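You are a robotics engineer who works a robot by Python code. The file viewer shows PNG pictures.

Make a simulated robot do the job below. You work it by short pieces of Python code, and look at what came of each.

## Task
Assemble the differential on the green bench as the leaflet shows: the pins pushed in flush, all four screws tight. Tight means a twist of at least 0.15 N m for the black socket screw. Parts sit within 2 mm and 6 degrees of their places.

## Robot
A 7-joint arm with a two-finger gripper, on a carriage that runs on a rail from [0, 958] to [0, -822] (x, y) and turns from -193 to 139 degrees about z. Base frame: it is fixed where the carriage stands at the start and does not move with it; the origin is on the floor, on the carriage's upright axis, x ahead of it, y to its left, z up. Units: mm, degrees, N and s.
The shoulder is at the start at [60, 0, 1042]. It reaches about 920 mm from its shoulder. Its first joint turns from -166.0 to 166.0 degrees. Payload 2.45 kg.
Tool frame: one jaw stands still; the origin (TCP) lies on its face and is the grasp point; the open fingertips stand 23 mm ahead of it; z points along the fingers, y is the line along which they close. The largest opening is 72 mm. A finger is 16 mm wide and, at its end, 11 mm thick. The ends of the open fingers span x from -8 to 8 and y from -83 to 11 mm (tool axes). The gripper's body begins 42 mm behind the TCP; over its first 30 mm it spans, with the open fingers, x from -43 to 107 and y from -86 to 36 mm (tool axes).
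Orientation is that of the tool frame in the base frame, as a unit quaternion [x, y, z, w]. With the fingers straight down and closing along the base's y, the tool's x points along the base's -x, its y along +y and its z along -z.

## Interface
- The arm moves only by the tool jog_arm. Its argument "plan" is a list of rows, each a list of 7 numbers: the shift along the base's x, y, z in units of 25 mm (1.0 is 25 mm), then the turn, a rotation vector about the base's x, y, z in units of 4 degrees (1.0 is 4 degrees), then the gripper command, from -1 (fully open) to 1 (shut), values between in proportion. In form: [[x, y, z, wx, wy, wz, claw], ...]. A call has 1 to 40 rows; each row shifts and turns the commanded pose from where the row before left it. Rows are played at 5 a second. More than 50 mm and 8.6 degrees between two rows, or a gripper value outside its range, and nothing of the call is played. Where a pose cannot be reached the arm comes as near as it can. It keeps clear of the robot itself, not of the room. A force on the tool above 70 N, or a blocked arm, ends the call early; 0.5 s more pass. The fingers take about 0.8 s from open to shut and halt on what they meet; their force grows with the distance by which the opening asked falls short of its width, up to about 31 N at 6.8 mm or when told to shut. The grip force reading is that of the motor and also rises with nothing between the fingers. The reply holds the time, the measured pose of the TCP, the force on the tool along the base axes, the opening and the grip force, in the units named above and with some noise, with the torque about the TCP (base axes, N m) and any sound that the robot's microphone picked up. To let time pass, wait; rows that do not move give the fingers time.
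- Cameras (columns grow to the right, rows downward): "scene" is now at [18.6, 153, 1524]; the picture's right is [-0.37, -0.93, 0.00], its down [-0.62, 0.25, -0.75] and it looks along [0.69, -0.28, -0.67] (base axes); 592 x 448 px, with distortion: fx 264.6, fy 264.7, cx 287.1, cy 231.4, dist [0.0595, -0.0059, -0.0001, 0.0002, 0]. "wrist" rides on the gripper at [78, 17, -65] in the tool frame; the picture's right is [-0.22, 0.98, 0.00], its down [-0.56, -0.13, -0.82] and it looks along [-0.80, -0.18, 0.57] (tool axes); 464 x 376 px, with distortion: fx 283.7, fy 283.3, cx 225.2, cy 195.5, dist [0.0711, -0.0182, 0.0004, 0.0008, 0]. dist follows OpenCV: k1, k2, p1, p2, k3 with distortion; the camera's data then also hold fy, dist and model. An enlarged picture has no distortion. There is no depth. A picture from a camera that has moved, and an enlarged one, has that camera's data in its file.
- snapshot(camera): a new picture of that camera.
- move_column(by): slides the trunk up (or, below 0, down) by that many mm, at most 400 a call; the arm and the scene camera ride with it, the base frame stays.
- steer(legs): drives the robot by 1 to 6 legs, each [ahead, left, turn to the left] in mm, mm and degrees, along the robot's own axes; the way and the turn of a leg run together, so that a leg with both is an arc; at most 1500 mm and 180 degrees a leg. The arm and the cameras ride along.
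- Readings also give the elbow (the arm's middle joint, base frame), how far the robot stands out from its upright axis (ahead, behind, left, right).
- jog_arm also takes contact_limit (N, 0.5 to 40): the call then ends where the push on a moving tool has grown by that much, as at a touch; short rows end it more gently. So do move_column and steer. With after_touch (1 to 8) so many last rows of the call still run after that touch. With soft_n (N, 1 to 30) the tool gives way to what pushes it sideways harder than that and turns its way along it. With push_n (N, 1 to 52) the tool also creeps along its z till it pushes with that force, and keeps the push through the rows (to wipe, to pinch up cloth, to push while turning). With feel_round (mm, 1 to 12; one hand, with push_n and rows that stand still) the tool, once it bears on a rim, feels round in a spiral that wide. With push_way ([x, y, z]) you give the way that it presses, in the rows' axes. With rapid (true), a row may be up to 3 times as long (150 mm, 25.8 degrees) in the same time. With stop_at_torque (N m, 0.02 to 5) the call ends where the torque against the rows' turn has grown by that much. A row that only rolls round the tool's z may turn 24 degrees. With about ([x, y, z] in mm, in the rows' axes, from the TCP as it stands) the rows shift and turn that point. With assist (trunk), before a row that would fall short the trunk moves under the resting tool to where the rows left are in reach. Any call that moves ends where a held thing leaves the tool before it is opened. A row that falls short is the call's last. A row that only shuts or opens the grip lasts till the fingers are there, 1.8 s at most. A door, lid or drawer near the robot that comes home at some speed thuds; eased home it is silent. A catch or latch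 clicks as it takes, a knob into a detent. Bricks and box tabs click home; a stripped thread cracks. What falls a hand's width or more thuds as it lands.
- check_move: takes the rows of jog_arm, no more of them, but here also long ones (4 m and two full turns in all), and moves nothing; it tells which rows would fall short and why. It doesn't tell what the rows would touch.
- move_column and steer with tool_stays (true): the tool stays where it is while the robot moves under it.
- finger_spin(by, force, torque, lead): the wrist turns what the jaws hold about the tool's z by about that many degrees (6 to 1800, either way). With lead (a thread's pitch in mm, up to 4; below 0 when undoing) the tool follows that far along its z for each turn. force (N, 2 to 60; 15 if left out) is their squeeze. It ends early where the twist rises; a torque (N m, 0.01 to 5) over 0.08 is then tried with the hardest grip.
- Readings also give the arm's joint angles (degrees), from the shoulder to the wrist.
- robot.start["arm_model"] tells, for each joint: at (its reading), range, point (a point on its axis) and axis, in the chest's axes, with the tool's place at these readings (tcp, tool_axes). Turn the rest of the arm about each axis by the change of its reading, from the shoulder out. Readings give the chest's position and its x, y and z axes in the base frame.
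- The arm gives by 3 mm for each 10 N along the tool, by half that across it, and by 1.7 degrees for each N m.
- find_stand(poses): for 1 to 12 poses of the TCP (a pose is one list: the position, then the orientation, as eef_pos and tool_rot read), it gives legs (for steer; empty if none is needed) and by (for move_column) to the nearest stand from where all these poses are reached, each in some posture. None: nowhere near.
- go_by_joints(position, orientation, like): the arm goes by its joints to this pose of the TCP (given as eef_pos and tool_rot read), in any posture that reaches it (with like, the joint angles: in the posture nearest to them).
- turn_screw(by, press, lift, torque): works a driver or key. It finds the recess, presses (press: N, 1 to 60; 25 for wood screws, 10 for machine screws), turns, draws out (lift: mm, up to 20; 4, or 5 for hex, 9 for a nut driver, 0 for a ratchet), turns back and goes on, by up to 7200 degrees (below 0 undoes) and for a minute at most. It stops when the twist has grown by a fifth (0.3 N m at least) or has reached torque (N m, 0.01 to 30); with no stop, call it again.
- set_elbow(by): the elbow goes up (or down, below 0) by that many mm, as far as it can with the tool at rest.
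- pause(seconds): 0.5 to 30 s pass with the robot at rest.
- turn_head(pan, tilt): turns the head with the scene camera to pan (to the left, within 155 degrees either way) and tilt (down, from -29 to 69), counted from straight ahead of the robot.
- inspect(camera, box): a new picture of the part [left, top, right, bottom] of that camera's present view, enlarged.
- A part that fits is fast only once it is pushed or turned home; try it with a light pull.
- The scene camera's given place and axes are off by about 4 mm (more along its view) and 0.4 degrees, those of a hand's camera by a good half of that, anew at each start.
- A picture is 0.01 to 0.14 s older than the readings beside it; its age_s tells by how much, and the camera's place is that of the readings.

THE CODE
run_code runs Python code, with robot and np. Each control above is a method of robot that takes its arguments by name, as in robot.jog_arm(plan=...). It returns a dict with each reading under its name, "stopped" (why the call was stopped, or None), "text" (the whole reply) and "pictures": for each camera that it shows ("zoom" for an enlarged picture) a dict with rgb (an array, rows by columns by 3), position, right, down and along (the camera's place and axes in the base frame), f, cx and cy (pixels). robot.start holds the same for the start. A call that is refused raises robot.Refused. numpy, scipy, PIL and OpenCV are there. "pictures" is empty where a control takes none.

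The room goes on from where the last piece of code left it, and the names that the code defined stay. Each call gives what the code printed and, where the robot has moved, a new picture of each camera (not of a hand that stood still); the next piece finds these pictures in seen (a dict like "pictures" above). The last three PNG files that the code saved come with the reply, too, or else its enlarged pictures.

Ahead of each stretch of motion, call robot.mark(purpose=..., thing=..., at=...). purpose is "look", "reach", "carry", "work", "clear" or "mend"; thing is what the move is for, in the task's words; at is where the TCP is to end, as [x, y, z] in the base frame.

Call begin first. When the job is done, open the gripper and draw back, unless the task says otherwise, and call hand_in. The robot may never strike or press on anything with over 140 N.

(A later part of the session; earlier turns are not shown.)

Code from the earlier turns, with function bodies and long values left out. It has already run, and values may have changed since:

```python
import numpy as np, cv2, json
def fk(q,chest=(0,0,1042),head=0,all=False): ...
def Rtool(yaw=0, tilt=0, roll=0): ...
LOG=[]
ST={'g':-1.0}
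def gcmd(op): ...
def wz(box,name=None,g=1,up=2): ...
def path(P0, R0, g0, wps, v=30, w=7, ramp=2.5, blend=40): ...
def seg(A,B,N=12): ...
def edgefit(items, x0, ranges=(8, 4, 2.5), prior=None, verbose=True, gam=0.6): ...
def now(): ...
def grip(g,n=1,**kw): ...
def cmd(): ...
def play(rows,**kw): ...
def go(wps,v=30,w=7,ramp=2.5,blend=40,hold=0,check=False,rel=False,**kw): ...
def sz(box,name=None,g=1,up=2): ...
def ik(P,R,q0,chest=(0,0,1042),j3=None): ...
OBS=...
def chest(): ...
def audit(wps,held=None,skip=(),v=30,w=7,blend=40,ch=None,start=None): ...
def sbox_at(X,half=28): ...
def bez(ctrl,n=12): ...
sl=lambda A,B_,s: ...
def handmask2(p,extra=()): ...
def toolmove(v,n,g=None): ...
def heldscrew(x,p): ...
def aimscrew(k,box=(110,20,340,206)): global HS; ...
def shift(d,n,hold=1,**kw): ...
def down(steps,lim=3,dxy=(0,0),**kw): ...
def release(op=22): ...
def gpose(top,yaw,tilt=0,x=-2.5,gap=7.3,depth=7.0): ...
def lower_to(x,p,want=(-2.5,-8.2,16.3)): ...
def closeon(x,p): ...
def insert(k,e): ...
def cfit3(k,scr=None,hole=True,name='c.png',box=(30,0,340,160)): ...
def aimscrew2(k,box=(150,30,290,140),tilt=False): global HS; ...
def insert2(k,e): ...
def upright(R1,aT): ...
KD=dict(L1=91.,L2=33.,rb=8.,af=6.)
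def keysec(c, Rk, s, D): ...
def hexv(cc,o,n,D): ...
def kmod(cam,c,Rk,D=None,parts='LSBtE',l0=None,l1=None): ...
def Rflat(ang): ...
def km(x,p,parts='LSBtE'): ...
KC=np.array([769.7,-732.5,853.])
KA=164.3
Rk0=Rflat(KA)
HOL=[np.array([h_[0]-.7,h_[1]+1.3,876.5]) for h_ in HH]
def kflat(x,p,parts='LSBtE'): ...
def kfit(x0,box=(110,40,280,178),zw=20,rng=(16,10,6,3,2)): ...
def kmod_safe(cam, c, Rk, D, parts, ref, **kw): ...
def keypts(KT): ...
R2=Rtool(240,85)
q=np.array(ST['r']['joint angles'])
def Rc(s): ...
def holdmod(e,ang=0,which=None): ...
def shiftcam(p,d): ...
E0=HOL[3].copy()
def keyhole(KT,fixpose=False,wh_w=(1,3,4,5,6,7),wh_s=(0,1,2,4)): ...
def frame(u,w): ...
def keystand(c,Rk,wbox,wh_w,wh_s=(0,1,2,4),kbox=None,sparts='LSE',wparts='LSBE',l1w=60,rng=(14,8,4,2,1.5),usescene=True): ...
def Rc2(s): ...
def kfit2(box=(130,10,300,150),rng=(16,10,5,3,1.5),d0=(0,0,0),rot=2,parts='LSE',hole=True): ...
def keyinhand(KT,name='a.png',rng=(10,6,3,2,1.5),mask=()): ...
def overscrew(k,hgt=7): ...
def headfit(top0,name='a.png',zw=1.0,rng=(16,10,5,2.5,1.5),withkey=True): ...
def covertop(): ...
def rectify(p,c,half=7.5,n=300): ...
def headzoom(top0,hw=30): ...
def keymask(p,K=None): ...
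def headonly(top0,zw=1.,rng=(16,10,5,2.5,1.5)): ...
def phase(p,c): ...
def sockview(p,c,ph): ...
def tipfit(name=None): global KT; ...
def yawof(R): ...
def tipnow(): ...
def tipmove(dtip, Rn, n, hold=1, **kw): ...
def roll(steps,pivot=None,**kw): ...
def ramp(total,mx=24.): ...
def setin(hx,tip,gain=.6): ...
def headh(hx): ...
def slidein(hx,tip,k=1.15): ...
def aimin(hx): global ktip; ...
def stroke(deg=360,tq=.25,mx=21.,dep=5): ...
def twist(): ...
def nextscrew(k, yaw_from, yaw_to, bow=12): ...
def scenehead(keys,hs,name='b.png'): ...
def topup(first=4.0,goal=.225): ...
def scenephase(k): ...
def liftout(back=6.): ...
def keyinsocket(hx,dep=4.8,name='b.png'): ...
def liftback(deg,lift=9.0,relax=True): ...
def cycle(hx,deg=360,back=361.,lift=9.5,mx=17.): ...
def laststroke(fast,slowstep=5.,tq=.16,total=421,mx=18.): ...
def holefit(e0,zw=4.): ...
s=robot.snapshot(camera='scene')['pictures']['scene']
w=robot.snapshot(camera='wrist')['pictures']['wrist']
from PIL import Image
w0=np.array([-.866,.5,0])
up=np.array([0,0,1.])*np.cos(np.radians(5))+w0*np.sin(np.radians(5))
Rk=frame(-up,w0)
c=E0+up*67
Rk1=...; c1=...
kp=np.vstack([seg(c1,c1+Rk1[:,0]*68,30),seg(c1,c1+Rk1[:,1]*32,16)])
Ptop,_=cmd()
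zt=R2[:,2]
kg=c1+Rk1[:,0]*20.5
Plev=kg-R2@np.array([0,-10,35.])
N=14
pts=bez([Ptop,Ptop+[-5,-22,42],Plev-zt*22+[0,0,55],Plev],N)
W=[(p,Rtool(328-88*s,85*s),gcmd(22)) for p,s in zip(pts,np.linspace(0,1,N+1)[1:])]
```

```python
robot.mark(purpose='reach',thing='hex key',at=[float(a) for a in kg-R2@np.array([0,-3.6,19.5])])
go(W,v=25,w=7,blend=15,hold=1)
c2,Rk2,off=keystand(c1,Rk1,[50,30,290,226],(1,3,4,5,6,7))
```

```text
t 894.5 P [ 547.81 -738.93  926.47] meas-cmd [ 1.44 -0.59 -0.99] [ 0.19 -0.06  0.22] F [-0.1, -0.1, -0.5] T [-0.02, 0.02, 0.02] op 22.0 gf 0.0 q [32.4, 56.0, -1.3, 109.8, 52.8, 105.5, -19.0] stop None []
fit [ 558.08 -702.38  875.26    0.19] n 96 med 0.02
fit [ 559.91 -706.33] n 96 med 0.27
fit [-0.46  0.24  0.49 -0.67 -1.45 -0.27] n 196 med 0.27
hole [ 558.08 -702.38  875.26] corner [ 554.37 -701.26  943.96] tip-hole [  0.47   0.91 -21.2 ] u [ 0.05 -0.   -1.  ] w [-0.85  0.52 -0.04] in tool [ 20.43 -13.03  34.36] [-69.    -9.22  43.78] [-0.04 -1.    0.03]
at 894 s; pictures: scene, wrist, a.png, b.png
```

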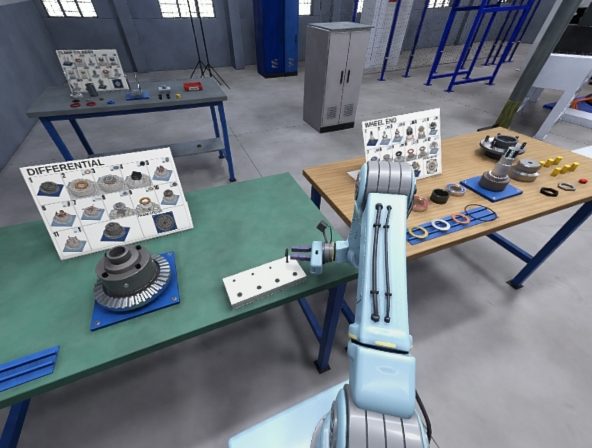

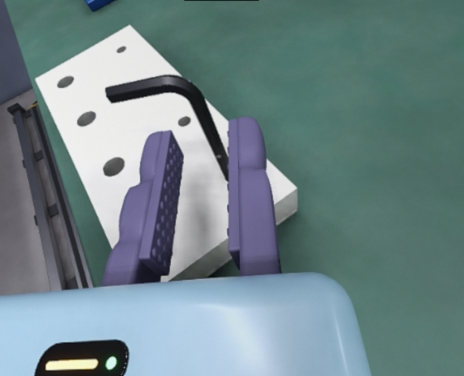

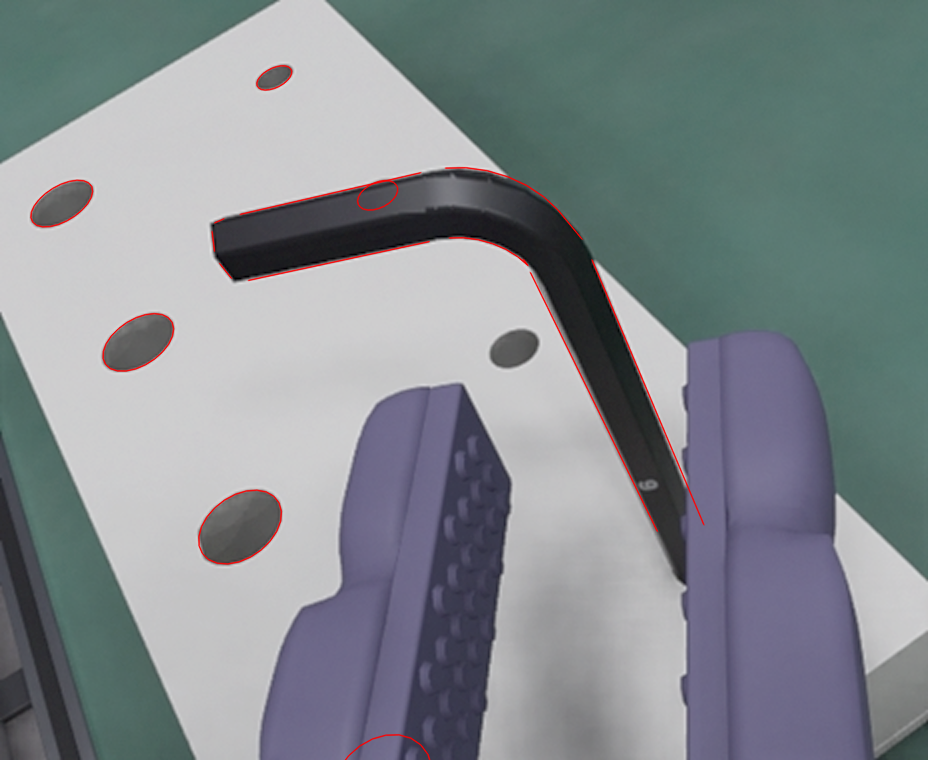

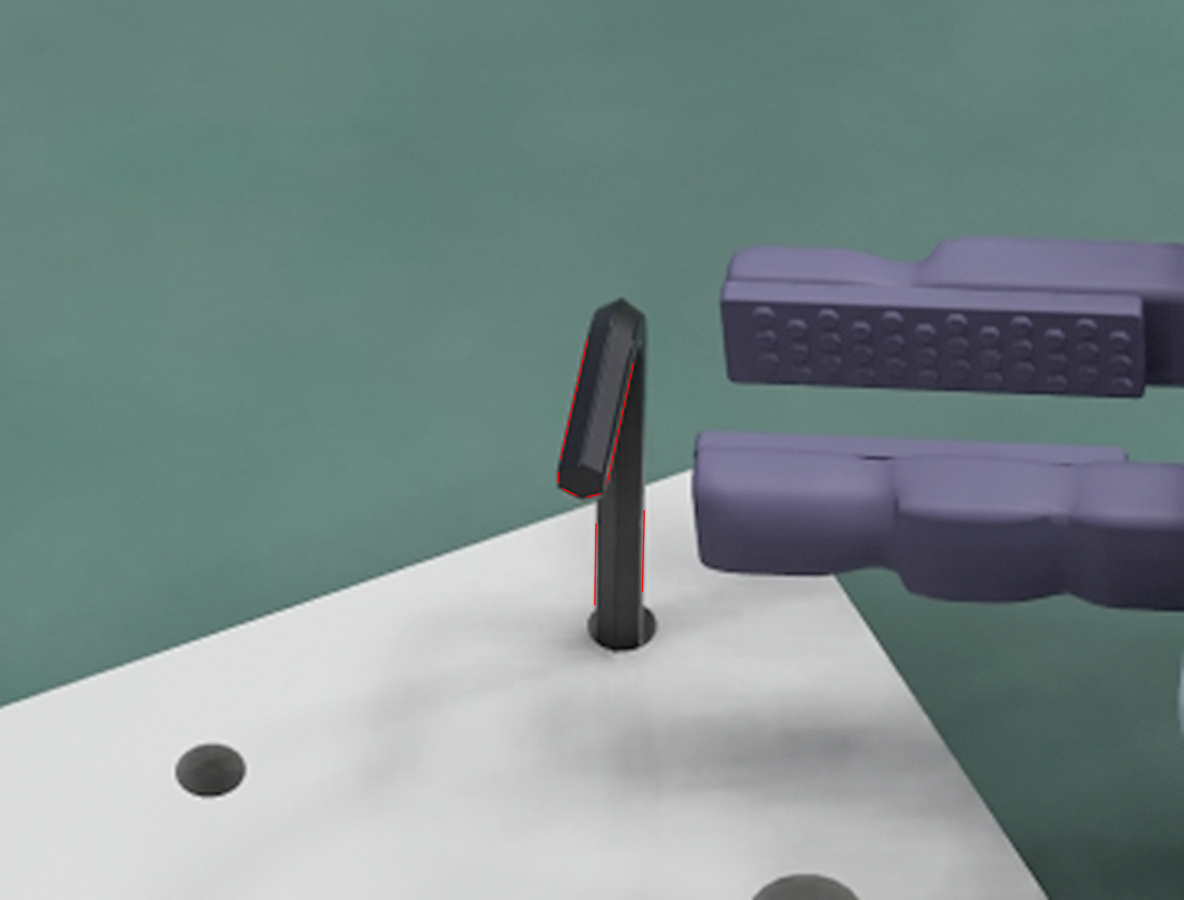

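```python
P,R=now()
hole_t=R.T@(np.array([558.08,-702.38,875.26])-P); print(hole_t)
rows=toolmove([0,-3.3,7],1)+toolmove([0,-1.6,6],1)+toolmove([0,-0.3,3.8],1)
play(rows+[[0,0,0,0,0,0,ST['g']]],contact_limit=6)
c3,Rk3,off=keystand(c2-off,Rk2,[20,30,290,246],(1,3,4,5,6,7),l1w=60,wparts='SBE')
```

```text
[-47.95  -9.19  40.99]
t 895.8 P [ 552.06 -722.25  925.92] meas-cmd [ 1.67 -1.    0.32] [0.04 0.07 0.25] F [0.2, 0.7, -0.6] T [-0.03, 0.0, 0.0] op 22.0 gf 0.0 q [30.5, 55.7, -1.0, 110.9, 55.1, 104.4, -19.4] stop None []
fit [ 558.42 -703.33  875.31    0.13] n 106 med 0.23
fit [ 559.84 -706.2 ] n 96 med 0.29
fit [-0.06 -0.06  0.24 -0.3  -0.23 -0.46] n 95 med 0.25
hole [ 558.42 -703.33  875.31] corner [ 554.65 -702.27  944.24] tip-hole [  0.77   0.35 -20.95] u [ 0.05 -0.01 -1.  ] w [-0.85  0.53 -0.05] in tool [19.86 -7.69 16.98] [-69.54  -3.24  26.4 ] [-0.04 -1.    0.04]
at 896 s; pictures: scene, wrist, a.png, b.png
```

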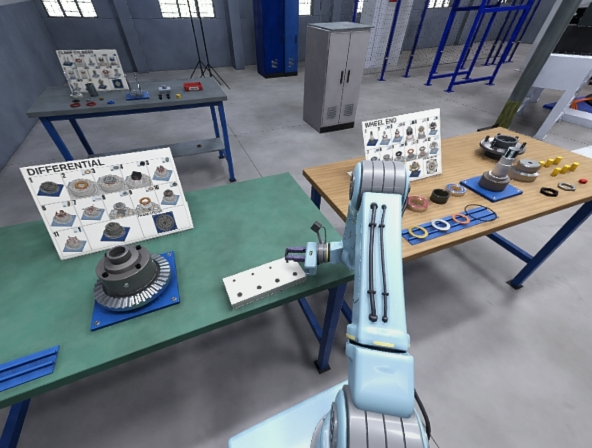

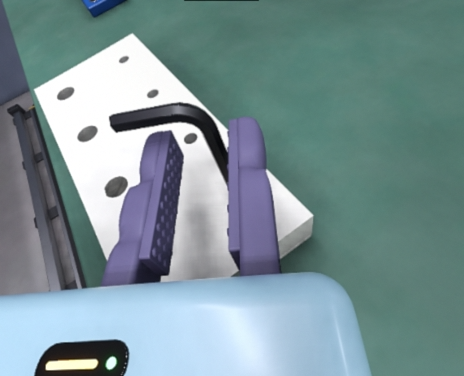

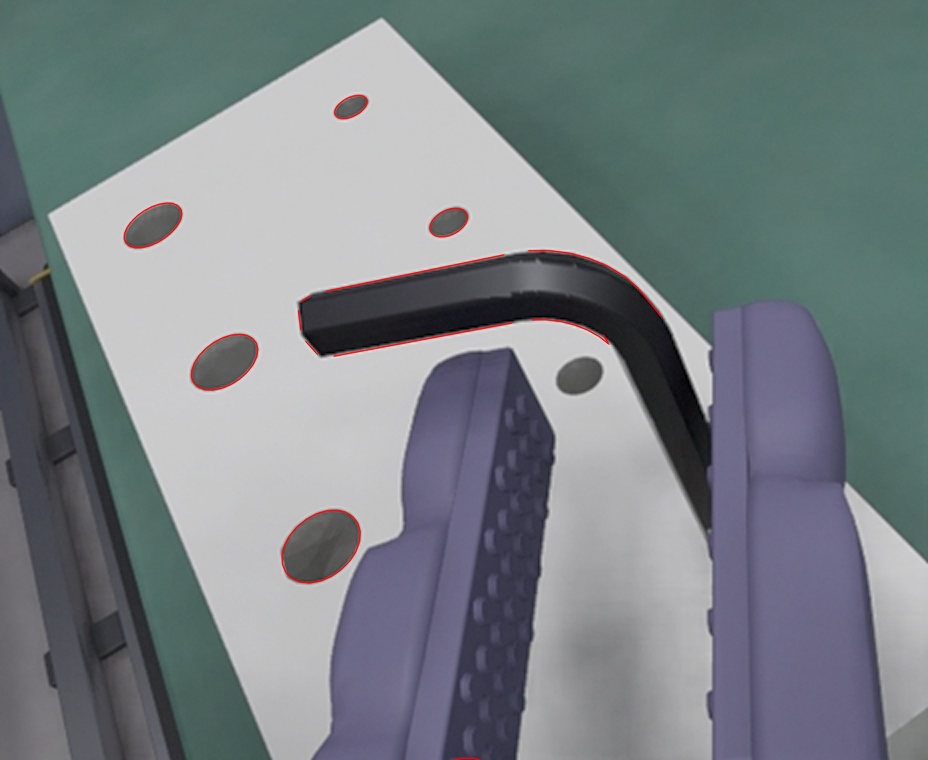

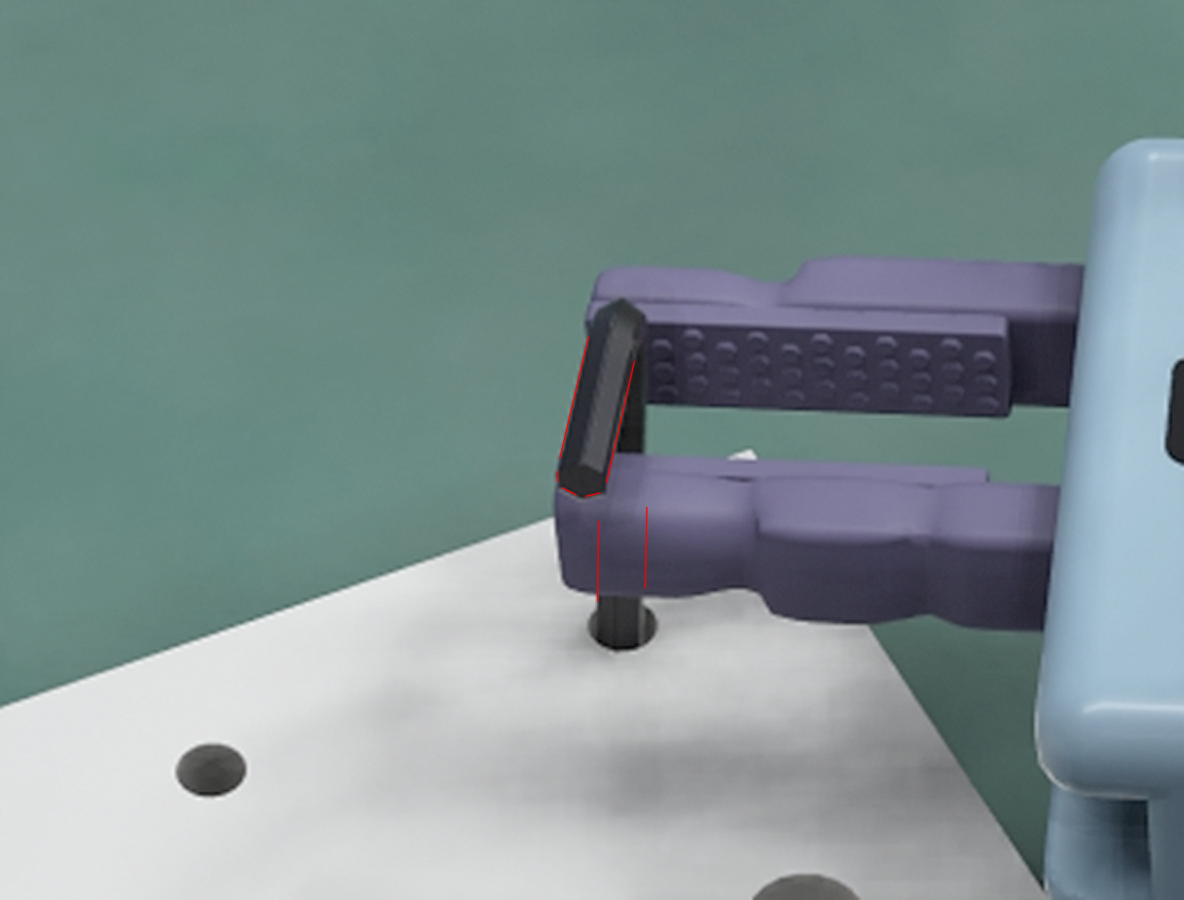

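```python
grip(1.0)
c4,Rk4,off=keystand(c3-off,Rk3,[20,30,290,246],(1,3,4,5,6,7),l1w=60,wparts='SBE',sparts='SE')
```

```text
t 896.6 P [ 551.94 -721.98  926.04] meas-cmd [ 1.2  -0.49  0.41] [ 0.1  -0.02 -0.33] F [0.9, -0.1, 1.0] T [0.0, 0.0, -0.02] op 7.5 gf 31.2 q [30.5, 55.7, -1.1, 111.3, 55.7, 104.3, -19.6] stop None ['mean force: [0.09, 0.01, -0.27]']
fit [ 558.72 -703.38  875.75    0.1 ] n 120 med 0.04
fit [ 559.81 -706.14] n 96 med 0.26
fit [ 3.31 -1.68 -0.59  0.89  2.67  0.27] n 81 med 0.25
hole [ 558.72 -703.38  875.75] corner [ 558.26 -703.99  944.09] tip-hole [ -0.11   0.08 -21.66] u [ 0.    0.01 -1.  ] w [-0.85  0.52  0.  ] in tool [19.57 -3.62 17.12] [-70.03  -3.59  25.55] [ 0.   -1.    0.02]
at 897 s; pictures: scene, wrist, a.png, b.png
```

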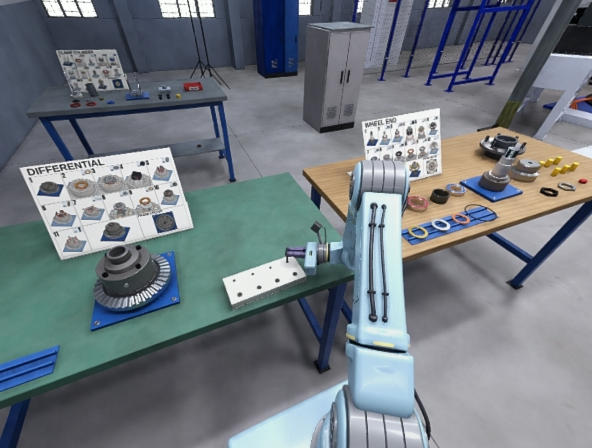

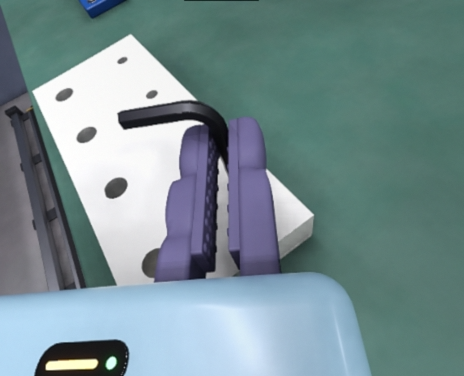

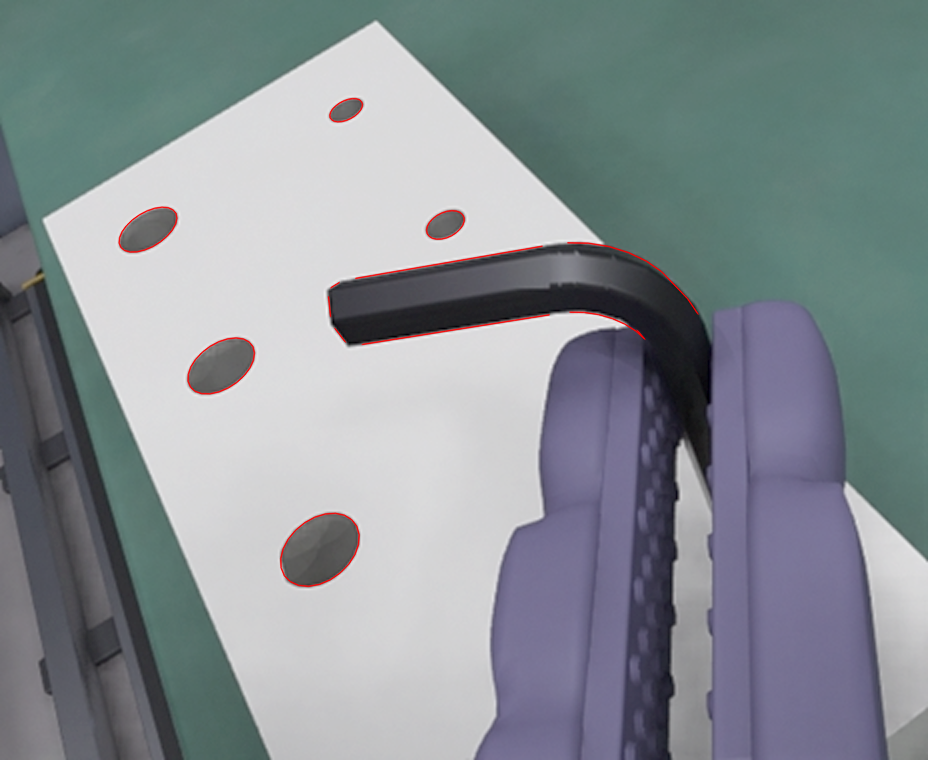

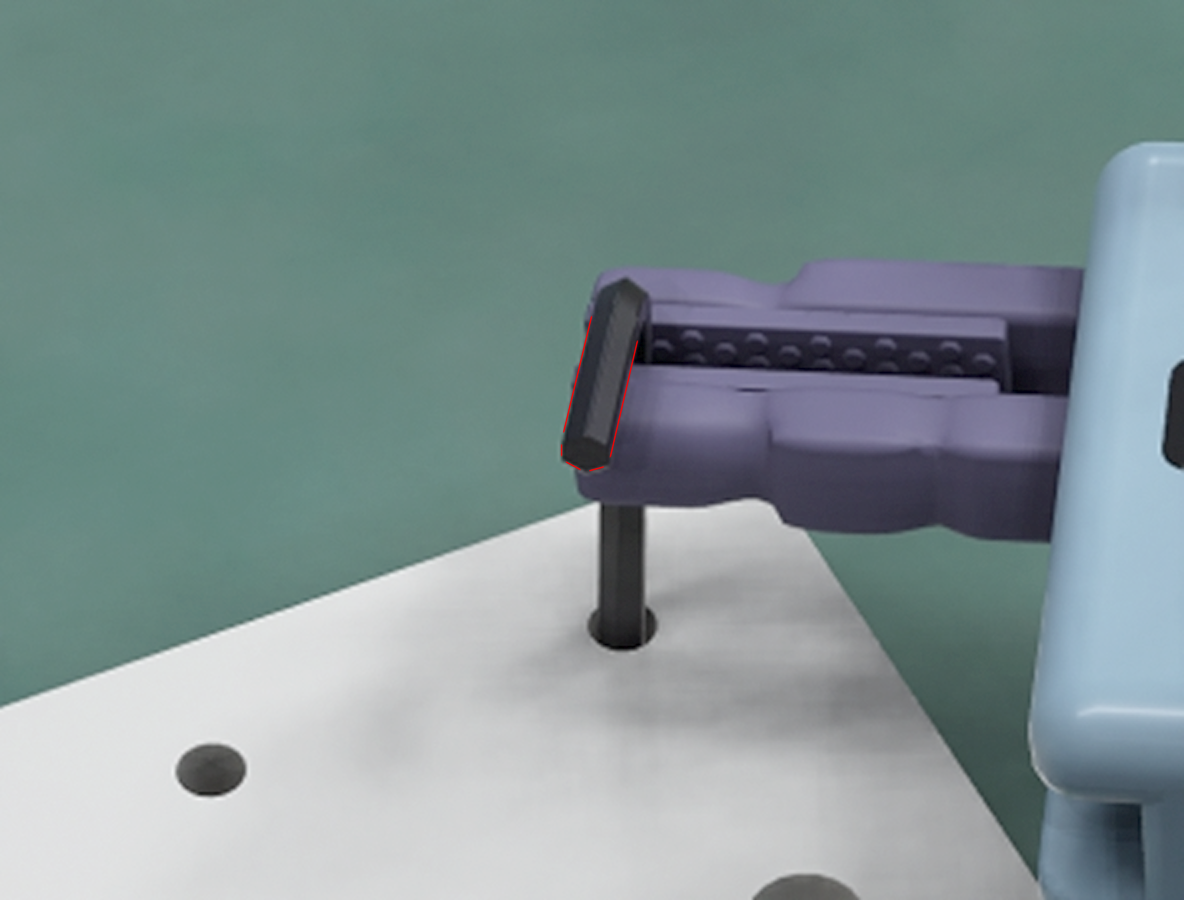

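```python
OBS.pop('key',None)
P,R=now(); KTb=(R.T@(c4-P),R.T@Rk4); held=keypts(KTb)
Rf=Rtool(KA,-5); Pf=np.array([770,-733.5,853])-Rf@KTb[0]; print(Pf, Rf@KTb[1][:,0], Rk0[:,0], Rf@KTb[1][:,1], Rk0[:,1])
Pf[2]=873.6
P0,R0=cmd(); Pl=P0+[0,0,32]; Ph=Pf+[0,0,10]
N=14
pts=bez([Pl,Pl+[0,0,55],Ph+[-20,0,130],Ph],N)
def sm(s): return np.clip(s/0.88,0,1)
W=[(Pl,R0,1.0)]+[(p,Rtool(240+(KA-240)*sm(s),85-90*sm(s)),1.0) for p,s in zip(pts,np.linspace(0,1,N+1)[1:])]
audit(W,held=held,v=25,w=7,blend=10)
pp=path(P0,R0,1.0,W,25,7,2.5,10)
for Pq,Rq,g in pp:
    X=held@Rq.T+Pq; print(Pq.round(0),'tip',X[9].round(1),'holder',OBS['holder'](X).min().round(1),'bench',OBS['bench'](X).min().round(1))
```

```text
[ 751.69 -732.11  871.77] [-0.96  0.27 -0.01] [-0.96  0.27  0.  ] [ 0.27  0.96 -0.02] [0.27 0.96 0.  ]
23 rows; maxstep [ 2.  6.  0. 10. 23. 11. 28.] ikerr 0.0 minJ6 23.0 end [  7.  72.  -2.  39. -23.  88. 161.] 
 {'finger': ('bench', 10.0, 22), 'body': ('holder', 26.0, 0), 'wrist': ('bench', 34.3, 0), 'arm': ('bench', 38.3, 0), 'held': ('holder', -8.9, 0)}
every row is in reach
[ 551. -722.  931.] tip [ 557.7 -703.1  858.6] holder -8.9 bench 8.6
[ 551. -722.  945.] tip [ 557.7 -703.1  872.9] holder -4.6 bench 22.9
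[ 552. -722.  961.] tip [ 557.5 -705.8  888.6] holder 11.1 bench 38.6
[ 554. -722.  969.] tip [ 557.2 -711.7  894.9] holder 17.4 bench 44.9
[ 559. -722.  975.] tip [ 558.4 -717.3  900.8] holder 23.3 bench 50.8
[ 566. -723.  981.] tip [ 561.  -722.4  906.3] holder 28.8 bench 56.3
[ 575. -723.  985.] tip [ 564.6 -726.8  911.6] holder 34.1 bench 61.6
[ 585. -724.  989.] tip [ 569.3 -730.5  916.3] holder 38.8 bench 66.3
[ 597. -724.  991.] tip [ 575.  -733.4  920.4] holder 42.9 bench 70.4
[ 609. -725.  992.] tip [ 581.4 -735.4  923.9] holder 46.4 bench 73.9
[ 622. -726.  992.] tip [ 588.7 -736.5  926.8] holder 49.6 bench 76.8
[ 636. -726.  991.] tip [ 596.5 -736.5  928.8] holder 53.0 bench 78.8
[ 651. -727.  988.] tip [ 604.9 -735.7  930. ] holder 56.8 bench 80.0
[ 665. -728.  984.] tip [ 613.8 -733.9  930.3] holder 61.1 bench 80.3
[ 679. -729.  979.] tip [ 622.9 -731.3  929.4] holder 65.5 bench 79.4
[ 693. -729.  971.] tip [ 632.3 -728.   927.4] holder 70.1 bench 77.4
[ 705. -730.  963.] tip [ 641.7 -724.   924.3] holder 75.1 bench 74.3
[ 717. -731.  952.] tip [ 651.1 -719.4  919.7] holder 80.1 bench 69.7
[ 728. -731.  940.] tip [ 660.  -714.5  913.6] holder 85.0 bench 63.6
[ 738. -732.  924.] tip [ 669.6 -710.5  902.7] holder 90.2 bench 52.7
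[ 747. -732.  902.] tip [ 678.6 -709.1  882.7] holder 95.7 bench 32.6
[ 751. -732.  888.] tip [ 682.2 -709.1  868.9] holder 99.2 bench 18.7
[ 752. -732.  884.] tip [ 683.4 -709.2  864.3] holder 100.4 bench 14.1
at 897 s; pictures: scene, wrist
```

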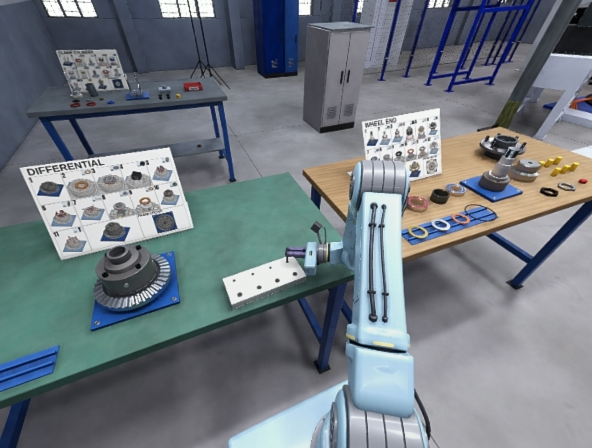

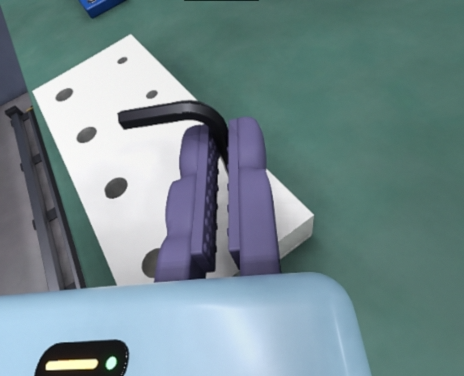

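```python
for r,_,Pc,Rc in LOG:
    p=np.array(r['eef_pos'])
    if np.linalg.norm(p[:2]-[752,-734])<40 or (np.linalg.norm(p[:2]-[552,-725])<30 and r['time']<700): print(r['time'],p,r['joint angles'],r.get('robot x, y, heading'),r.get('chest position'))
print(ST['r']['text'])
print([ (j['range']) for j in robot.start['arm_model']['joints']] if 'joints' in robot.start['arm_model'] else robot.start['arm_model'])
q=np.array(ST['r']['joint angles'],float)
for Pq,Rq,g in pp:
    q,e=ik(Pq,Rq,q,chest()); print(q.round(0))
```

```text
Traceback (most recent call last):
  File "code339", line 2, in <module>
    for r,_,Pc,Rc in LOG:
        ^^^^^^^^^
ValueError: not enough values to unpack (expected 4, got 3)
at 897 s; pictures: none, as the robot has not moved
```

```python
for L_ in LOG:
    r=L_[0]
    if not isinstance(r,dict) or 'eef_pos' not in r: continue
    p=np.array(r['eef_pos'])
    if np.linalg.norm(p[:2]-[752,-734])<40 or (np.linalg.norm(p[:2]-[552,-725])<30 and r['time']<700): print(r['time'],p,r['joint angles'],r.get('robot x, y, heading'),r.get('chest position'))
print(ST['r']['text'])
print(robot.start['arm_model'])
q=np.array(ST['r']['joint angles'],float)
for Pq,Rq,g in pp:
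    q,e=ik(Pq,Rq,q,chest()); print(q.round(0))
```

```text
533.4 [ 752.6 -732.3  890.5] [-8.8, 84.5, -77.8, 39.0, 39.6, 111.4, 130.2] [1.5, -639.7, 0.1] [0.3, -637.3, 1051.4]
534.6 [ 750.4 -736.2  882.3] [-8.8, 85.8, -80.3, 39.3, 42.0, 112.1, 129.1] [1.5, -639.6, 0.1] [-0.2, -636.2, 1050.2]
537.1 [ 752.6 -736.4  874.3] [-8.4, 86.5, -80.0, 38.7, 42.6, 111.2, 129.8] [1.5, -639.7, 0.1] [-0.1, -636.2, 1050.1]
539.2 [ 751.9 -734.5  874.8] [-8.4, 86.6, -79.9, 38.4, 42.6, 111.3, 130.2] [1.5, -639.7, 0.1] [-0.1, -636.3, 1050.1]
544.1 [ 548.9 -723.5  963.6] [16.0, 52.8, -21.0, 112.9, 50.2, 125.6, -27.3] [1.5, -639.7, -0.0] [0.0, -636.3, 1049.8]
545.3 [ 551.3 -725.1  952.8] [16.3, 54.2, -20.5, 112.1, 50.5, 125.4, -27.8] [1.5, -639.7, 0.1] [0.0, -636.3, 1049.8]
548.7 [ 552.9 -724.7  927.9] [16.4, 57.8, -20.3, 110.8, 50.9, 126.2, -30.2] [1.5, -639.7, 0.1] [-0.1, -636.2, 1050.5]
551.3 [ 546.8 -738.1  929. ] [18.4, 57.6, -20.0, 110.4, 48.8, 126.5, -30.4] [1.5, -639.7, -0.0] [-0.1, -636.3, 1050.6]
555.9 [ 547.2 -698.   979.3] [-23.6, 36.6, -43.3, 110.9, 28.7, 47.9, -25.4] [1.5, -639.7, 0.1] [0.7, -635.4, 1050.5]
557.8 [ 552.2 -701.9  932.7] [-19.8, 40.7, -38.3, 112.1, 36.6, 40.0, -28.3] [1.5, -639.7, 0.1] [0.8, -635.3, 1050.5]
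564.7 [ 552.2 -703.6  933.2] [-19.6, 40.5, -38.2, 112.5, 36.8, 39.7, -28.6] [1.5, -639.7, 0.1] [0.8, -635.3, 1050.5]
565.2 [ 552.2 -703.6  933.2] [-19.6, 40.5, -38.2, 112.5, 36.8, 39.7, -28.6] [1.5, -639.7, 0.1] [0.8, -635.3, 1050.5]
566.4 [ 552.1 -703.7  933.2] [-19.6, 40.5, -38.2, 112.5, 36.7, 39.7, -28.6] [1.5, -639.7, -0.0] [0.8, -635.4, 1050.5]
time: 896.6
eef_pos: [552.2, -722.7, 926.8]
tool_rot: [0.639, 0.366, 0.586, -0.336]
ft_force: [0.9, -0.1, 1.0]
mean force: [0.09, 0.01, -0.27]
torque: [0.0, 0.0, -0.02]
opening: 7.5
grasp_force: 31.2
joint angles: [30.5, 55.7, -1.1, 111.3, 55.7, 104.3, -19.6]
elbow: [368.2, -816.7, 1247.8]
joints allow a turn about the tool's z of: [230.0, -280.0]
trunk travel left (down, up): [-535.0, 55.0]
robot x, y, heading: [-1.7, -636.2, 0.2]
stands out: [572.0, 228.0, 1806.0, 395.0]
chest position: [-0.0, -638.1, 1051.7]
chest axes: [[1.0, 0.0052, 0.0], [-0.0052, 1.0, 0.0], [0.0, 0.0, 1.0]]
head pan, tilt: [-21.9, 41.7]
{'at': [18.96, 8.05, -21.11, 110.72, -16.92, 72.75, -61.64], 'range': [[-164.0, 164.0], [-84.0, 118.0], [-147.0, 147.0], [2.0, 147.0], [-164.0, 164.0], [-164.0, 164.0], [-172.0, 172.0]], 'point': [[60.0, 0.0, -168.4], [60.0, 0.0, 0.0], [76.1, -5.5, 120.6], [142.7, -43.0, 396.9], [226.2, -113.8, 381.6], [371.9, -242.3, 277.5], [371.9, -242.3, 207.5]], 'axis': [[0.0, 0.0, -1.0], [0.3249, 0.9458, 0.0], [0.1324, -0.0455, 0.9902], [0.6403, 0.7664, -0.0504], [0.6608, -0.5832, -0.4724], [0.7624, 0.4111, -0.4998], [0.0004, 0.0002, -1.0]], 'slides': [False, False, False, False, False, False, False], 'tcp': [371.9, -242.3, 95.9], 'tool_axes': [[-1.0, 0.0005, -0.0004], [0.0005, 1.0, 0.0002], [0.0004, 0.0002, -1.0]]}
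[ 30.  55.  -1. 111.  56. 104. -19.]
[ 30.  53.  -1. 112.  55. 104. -18.]
[ 30.  50.  -1. 114.  58. 100. -15.]
[ 29.  46.  -1. 117.  65.  92. -10.]
[ 28.  43.  -1. 119.  71.  84.  -4.]
[ 27.  40.  -1. 120.  77.  75.   1.]
[ 25.  37.  -1. 120.  82.  66.   8.]
[ 23.  35.  -1. 119.  86.  57.  16.]
[ 20.  34.  -1. 118.  88.  47.  25.]
[ 18.  33.  -1. 115.  87.  38.  36.]
[ 16.  33.  -1. 112.  81.  30.  52.]
[ 14.  34.  -1. 108.  66.  25.  75.]
[ 12.  36.  -1. 103.  44.  23. 103.]
[ 10.  38.  -2.  97.  21.  26. 128.]
[  9.  41.  -2.  91.   6.  33. 143.]
[  8.  44.  -2.  84.  -4.  42. 153.]
[  8.  48.  -2.  76. -10.  52. 158.]
[  7.  53.  -2.  68. -15.  63. 160.]
[  7.  58.  -2.  59. -19.  74. 161.]
[  7.  64.  -2.  49. -22.  84. 161.]
[  7.  69.  -2.  42. -23.  88. 161.]
[  7.  71.  -2.  40. -23.  88. 161.]
[  7.  72.  -2.  39. -23.  88. 161.]
at 897 s; pictures: none, as the robot has not moved
```

```python
S=np.linspace(0,1,N+1)[1:]
def mk(a,b):
    return [(Pl,R0,1.0)]+[(p,Rtool(240+(KA-240)*sm(s)**a,85-90*sm(s)**b),1.0) for p,s in zip(pts,S)]
for a,b in[(1,1),(0.6,1.3),(1.5,0.7),(2,0.8),(2.5,0.8)]:
    print(a,b); audit(mk(a,b),held=held,skip=('holder',),v=25,w=7,blend=10,start=(P0,R0,ST['r']['joint angles']))
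```

```text
1 1
23 rows; maxstep [ 2.  6.  0. 10. 23. 11. 28.] ikerr 0.0 minJ6 23.0 end [  7.  72.  -2.  39. -23.  88. 161.] 
 {'finger': ('bench', 10.0, 22), 'body': ('bench', 41.9, 0), 'wrist': ('bench', 34.3, 0), 'arm': ('bench', 38.3, 0), 'held': ('bench', 8.6, 0)}
0.6 1.3
24 rows; maxstep [ 2.  6.  1. 10. 53. 13. 55.] ikerr 0.0 minJ6 12.0 end [  7.  72.  -2.  39. -23.  88. 161.] 
 {'finger': ('bench', 10.0, 23), 'body': ('bench', 41.9, 0), 'wrist': ('bench', 34.3, 0), 'arm': ('bench', 38.3, 0), 'held': ('bench', 8.6, 0)}
1.5 0.7
23 rows; maxstep [ 2.  5.  0.  8. 13.  9. 19.] ikerr 0.0 minJ6 36.0 end [  7.  72.  -2.  39. -24.  88. 161.] 
 {'finger': ('bench', 10.0, 22), 'body': ('bench', 42.1, 0), 'wrist': ('bench', 34.5, 0), 'arm': ('bench', 38.5, 0), 'held': ('bench', 8.8, 0)}
2 0.8
24 rows; maxstep [ 2.  5.  0.  7. 11.  8. 16.] ikerr 0.0 minJ6 40.0 end [  7.  72.  -2.  39. -24.  88. 161.] 
 {'finger': ('bench', 10.0, 23), 'body': ('bench', 41.9, 0), 'wrist': ('bench', 34.3, 0), 'arm': ('bench', 38.3, 0), 'held': ('bench', 8.6, 0)}
2.5 0.8
24 rows; maxstep [ 2.  5.  0.  7. 10.  9. 15.] ikerr 0.0 minJ6 43.0 end [  7.  72.  -2.  39. -24.  88. 161.] 
 {'finger': ('bench', 10.0, 23), 'body': ('bench', 42.0, 0), 'wrist': ('bench', 34.4, 0), 'arm': ('bench', 38.4, 0), 'held': ('bench', 8.6, 0)}
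at 897 s; pictures: none, as the robot has not moved
```

```python
Pl=P0+[0,0,38]; pts=bez([Pl,Pl+[0,0,50],Ph+[-20,0,130],Ph],N)
W=mk(2,0.85)
audit(W,held=held,skip=('holder',),v=22,w=6.5,blend=10)
pp=path(P0,R0,1.0,W,22,6.5,2.5,10)
ok=True
for Pq,Rq,g in pp[:7]:
    X=held@Rq.T+Pq; print(X[9].round(1),OBS['holder'](X).min().round(1))
robot.mark(purpose='carry',thing='hex key',at=[float(a) for a in Pf])
go(W,v=22,w=6.5,blend=10,hold=1)
```

```text
26 rows; maxstep [ 2.  4.  0.  7. 10.  8. 15.] ikerr 0.0 minJ6 39.0 end [  7.  72.  -2.  39. -24.  88. 161.] 
 {'finger': ('bench', 10.0, 25), 'body': ('bench', 41.4, 0), 'wrist': ('bench', 33.8, 0), 'arm': ('bench', 37.8, 0), 'held': ('bench', 8.0, 0)}
every row is in reach
[ 557.7 -703.1  858. ] -9.5
[ 557.7 -703.1  870.6] -6.9
[ 557.4 -703.9  889.4] 11.9
[ 555.4 -710.   895.8] 18.3
[ 554.1 -717.   900.8] 23.3
[ 555.4 -724.   906.7] 29.2
[ 559.  -730.7  912.5] 35.0
t 902.2 P [ 752.41 -732.72  884.24] meas-cmd [ 0.91 -0.77  0.8 ] [-0.15 -0.32  0.31] F [-0.8, 0.3, -0.5] T [-0.02, 0.0, 0.02] op 7.5 gf 31.7 q [-6.7, 79.2, -58.1, 40.1, 26.1, 100.5, 137.6] stop None []
at 902 s; pictures: scene, wrist
```

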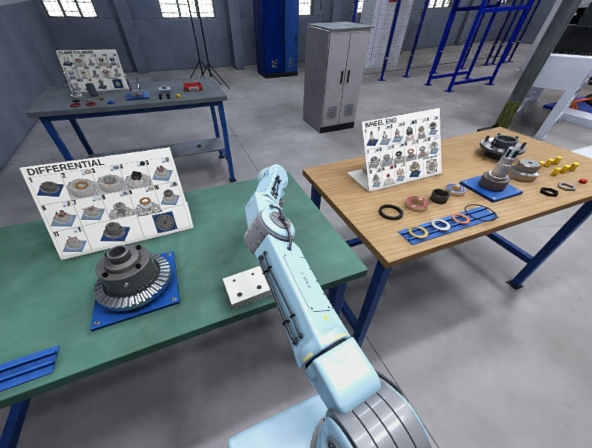

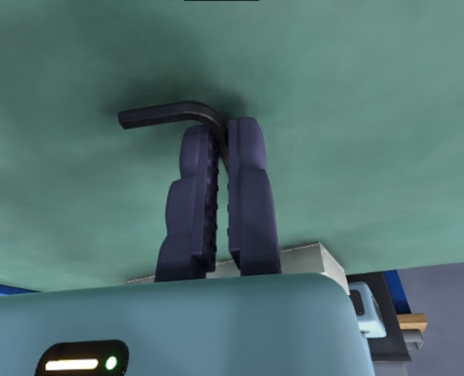

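```python
down([4,3,1.5,1,1,0.7,0.6],lim=2.5)
```

```text
t 904.2 P [ 750.92 -731.54  873.19] meas-cmd [-0.91  0.69  1.27] [-0.   -0.04  0.01] F [-0.3, 0.1, 0.0] T [-0.03, 0.04, -0.03] op 7.5 gf 31.0 q [-6.7, 80.1, -57.8, 39.9, 26.6, 99.9, 138.4] stop stopped in row 7: the force on the tool changed by as much as was asked; the commanded pose now lies on the row's line, as far along as the tool got []
at 904 s; pictures: scene, wrist
```

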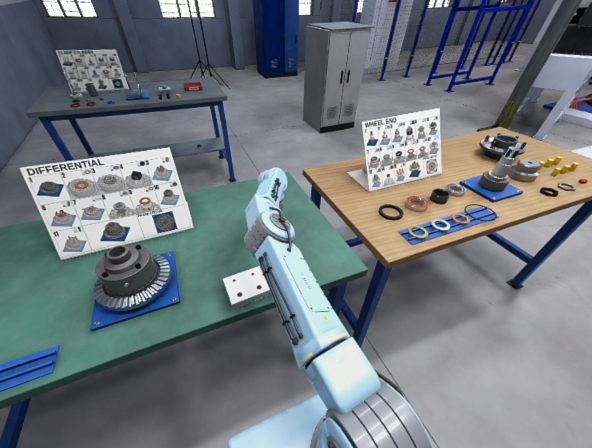

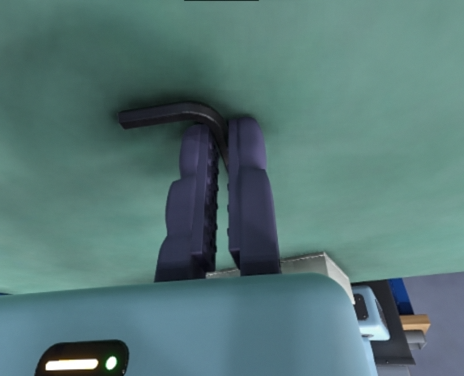

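```python
P0,R0=cmd(); yt=R0[:,1]
cam=np.array(robot.snapshot(camera='scene')['pictures']['scene']['position'])
def los(Pe,Re,q):
    A=fk(q,chest(),all=True)[2]; X=np.vstack([seg(A[1],A[3],10),seg(A[3],A[5],10),seg(A[5],Pe,6)])
    return min(np.linalg.norm(X[:,None]-seg(cam,k,200)[None],axis=2).min() for k in keypts((np.array([770,-733.5,853]),Rk0))[[0,9,13]])
for Pe,Re in[([620,-850,1060],Rtool(170,0)),([560,-800,1080],Rtool(170,0)),([600,-880,1040],Rtool(170,0))]:
    Pe=np.array(Pe,float); Pa=P0+yt*2.5+[0,0,18]
    W=[(Pa,R0,gcmd(24))]+[(p,sl(R0,Re,s) if False else Rtool(KA+(170-KA)*s,-5+5*s),gcmd(24+48*s)) for p,s in zip(bez([Pa,Pa+[0,0,90],Pe],8),np.linspace(0,1,9)[1:])]
    q=audit(W,v=30,w=7,blend=10); print(Pe,los(Pe,Re,q))
```

```text
12 rows; maxstep [1. 3. 0. 5. 2. 2. 3.] ikerr 0.0 minJ6 91.0 end [ -8.  51. -58.  75.  16.  91. 114.] 
 {'finger': ('bench', 5.2, 0), 'body': ('bench', 68.9, 0), 'wrist': ('bench', 108.3, 0), 'arm': ('holder', 146.3, 0)}
every row is in reach
[ 620. -850. 1060.] 42.52176833282705
13 rows; maxstep [2. 4. 0. 7. 2. 3. 3.] ikerr 0.0 minJ6 81.0 end [-18.  40. -58.  92.  12.  81. 119.] 
 {'finger': ('bench', 5.3, 0), 'body': ('bench', 69.0, 0), 'wrist': ('bench', 108.4, 0), 'arm': ('holder', 146.4, 0)}
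every row is in reach
[ 560. -800. 1080.] 27.875575534182673
13 rows; maxstep [1. 3. 0. 5. 1. 2. 3.] ikerr 0.0 minJ6 87.0 end [ -6.  52. -58.  79.  18.  87. 110.] 
 {'finger': ('bench', 5.0, 0), 'body': ('bench', 68.7, 0), 'wrist': ('bench', 108.1, 0), 'arm': ('holder', 146.2, 0)}
every row is in reach
[ 600. -880. 1040.] 51.26388953120809
at 904 s; pictures: scene, wrist
```

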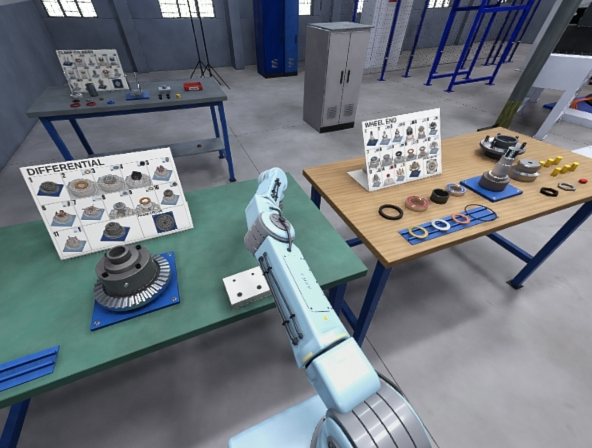

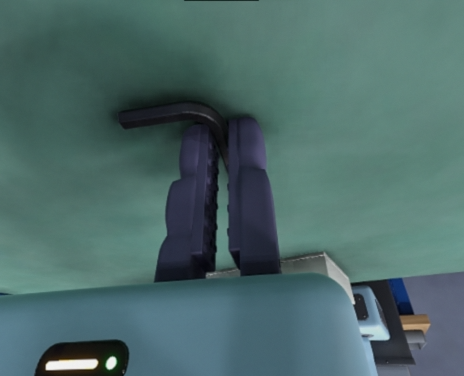

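```python
Pe=np.array([620,-820,1060.])
robot.mark(purpose='clear',thing='hex key',at=[float(a) for a in Pe])
g=gcmd(22); d1=yt*1.5+[0,0,1.0]; d2=yt*1.0+[0,0,6]
rows=[[0,0,0.4/25,0,0,0,g],[0,0,0,0,0,0,g],[float(a) for a in d1/25]+[0,0,0,g],[float(a) for a in d2/25]+[0,0,0,g],[0,0,12/25,0,0,0,gcmd(30)],[0,0,12/25,0,0,0,gcmd(40)]]
play(rows)
_=wz([40,0,340,243],'k.png',g=.7)
```

```text
t 906.1 P [ 750.54 -734.47  904.95] meas-cmd [ 0.37 -0.65  0.45] [ 0.04 -0.07 -0.04] F [-0.5, -0.5, 0.4] T [0.0, -0.02, 0.03] op 39.7 gf 0.0 q [-6.3, 77.7, -58.1, 39.1, 23.9, 103.4, 137.1] stop None []
at 906 s; pictures: scene, wrist, k.png
```

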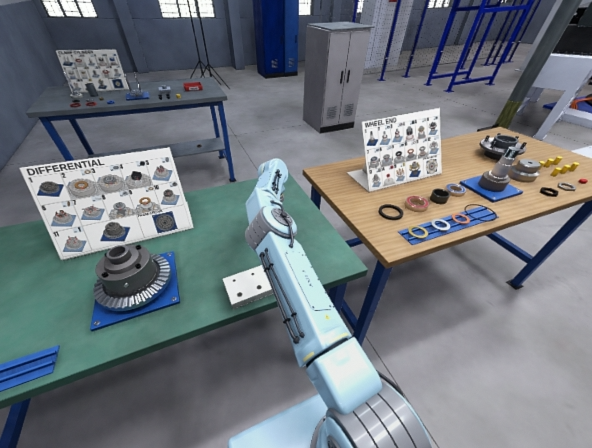

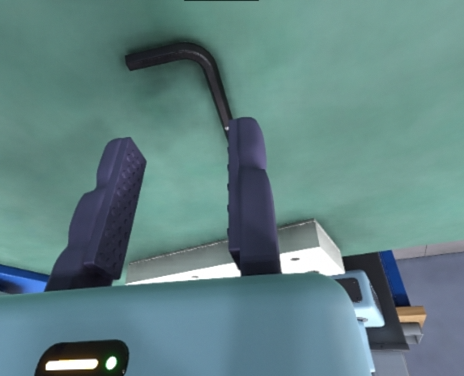

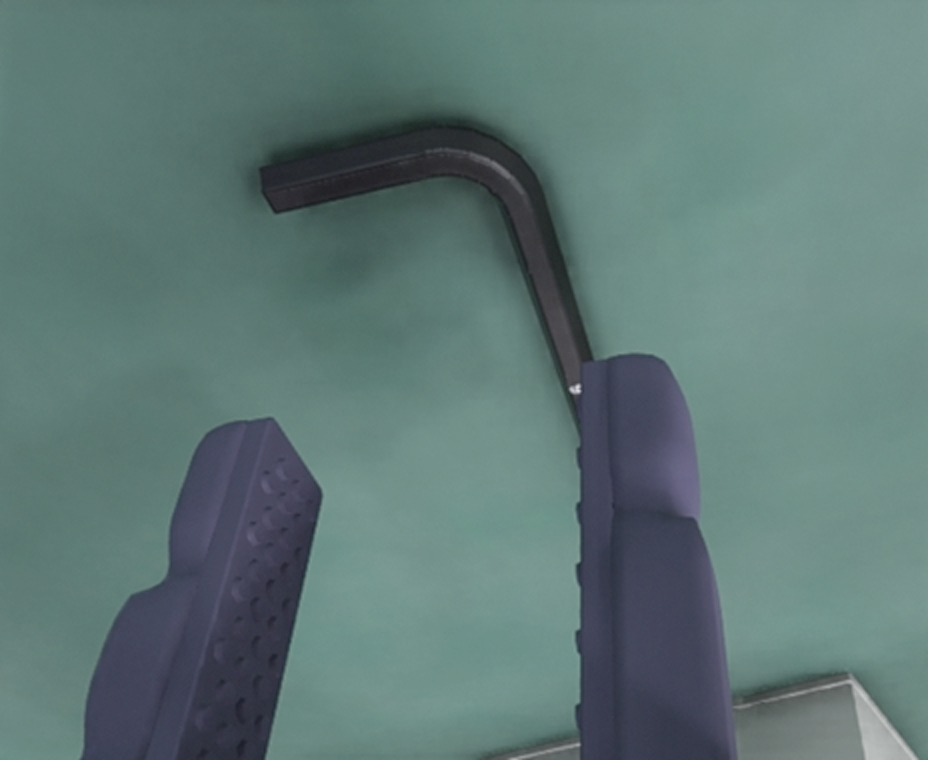

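```python
pk=wz([40,0,340,243]); pk['mask']=handmask2(pk)
mk_=lambda x:kmod(pk['position'],np.r_[x[:2],853],Rflat(x[2]),KD,'LSBE',l1=45)
x=edgefit([(pk,mk_)],np.array([769.,-733.,KA]),(14,8,4,2)); print('key',x,'was',KC,KA)
P0,R0=cmd()
W=[(p,Rtool(KA+(170-KA)*s,-5+5*s),gcmd(40+32*s)) for p,s in zip(bez([P0,P0+[0,0,90],Pe],8),np.linspace(0,1,9)[1:])]
go(W,v=30,w=7,blend=10,hold=1)
_=sz([80,228,190,335],'asm.png',g=.6,up=1)
_=sz([100,236,164,290],'asm2.png',g=.55,up=1)
_=sz([15,140,200,265],'leaf.png',up=1)
```

```text
Traceback (most recent call last):
  File "code346", line 4, in <module>
    x=edgefit([(pk,mk_)],np.array([769.,-733.,KA]),(14,8,4,2)); print('key',x,'was',KC,KA)
  File "code17", line 28, in edgefit
    o=least_squares(f,x,loss='cauchy',f_scale=.8); x=o.x
ValueError: could not broadcast input array from shape (108,) into shape (112,)
at 906 s; pictures: 1737_zoom.png
```

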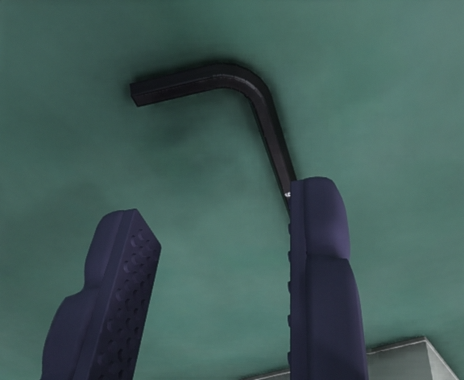

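```python
try:
    mk_=lambda x:kmod(pk['position'],np.r_[x[:2],853],Rflat(x[2]),KD,'LSB',l1=45)
    x=edgefit([(pk,mk_)],np.array([769.,-733.,KA]),(14,8,4,2)); print('key',x,'was',KC,KA)
except Exception as e: print(e)
P0,R0=cmd()
W=[(p,Rtool(KA+(170-KA)*s,-5+5*s),gcmd(40+32*s)) for p,s in zip(bez([P0,P0+[0,0,90],Pe],8),np.linspace(0,1,9)[1:])]
go(W,v=30,w=7,blend=10,hold=1)
_=sz([75,232,190,335],'asm.png',g=.6,up=2)
_=sz([96,238,164,292],'asm2.png',g=.55,up=2)
_=sz([15,140,200,265],'leaf.png',up=2)
```

```text
fit [ 770.56 -732.92  165.59] n 88 med 0.29
key [ 770.56 -732.92  165.59] was [ 769.7 -732.5  853. ] 164.3
t 909.1 P [ 621.53 -819.47 1062.13] meas-cmd [1.91 0.66 2.67] [ 0.13 -0.06  0.12] F [1.2, -0.8, 0.0] T [-0.05, 0.0, -0.04] op 70.0 gf 0.0 q [-12.7, 51.4, -61.5, 77.0, 17.5, 92.0, 114.1] stop None []
at 909 s; pictures: scene, wrist, asm.png, asm2.png, leaf.png
```

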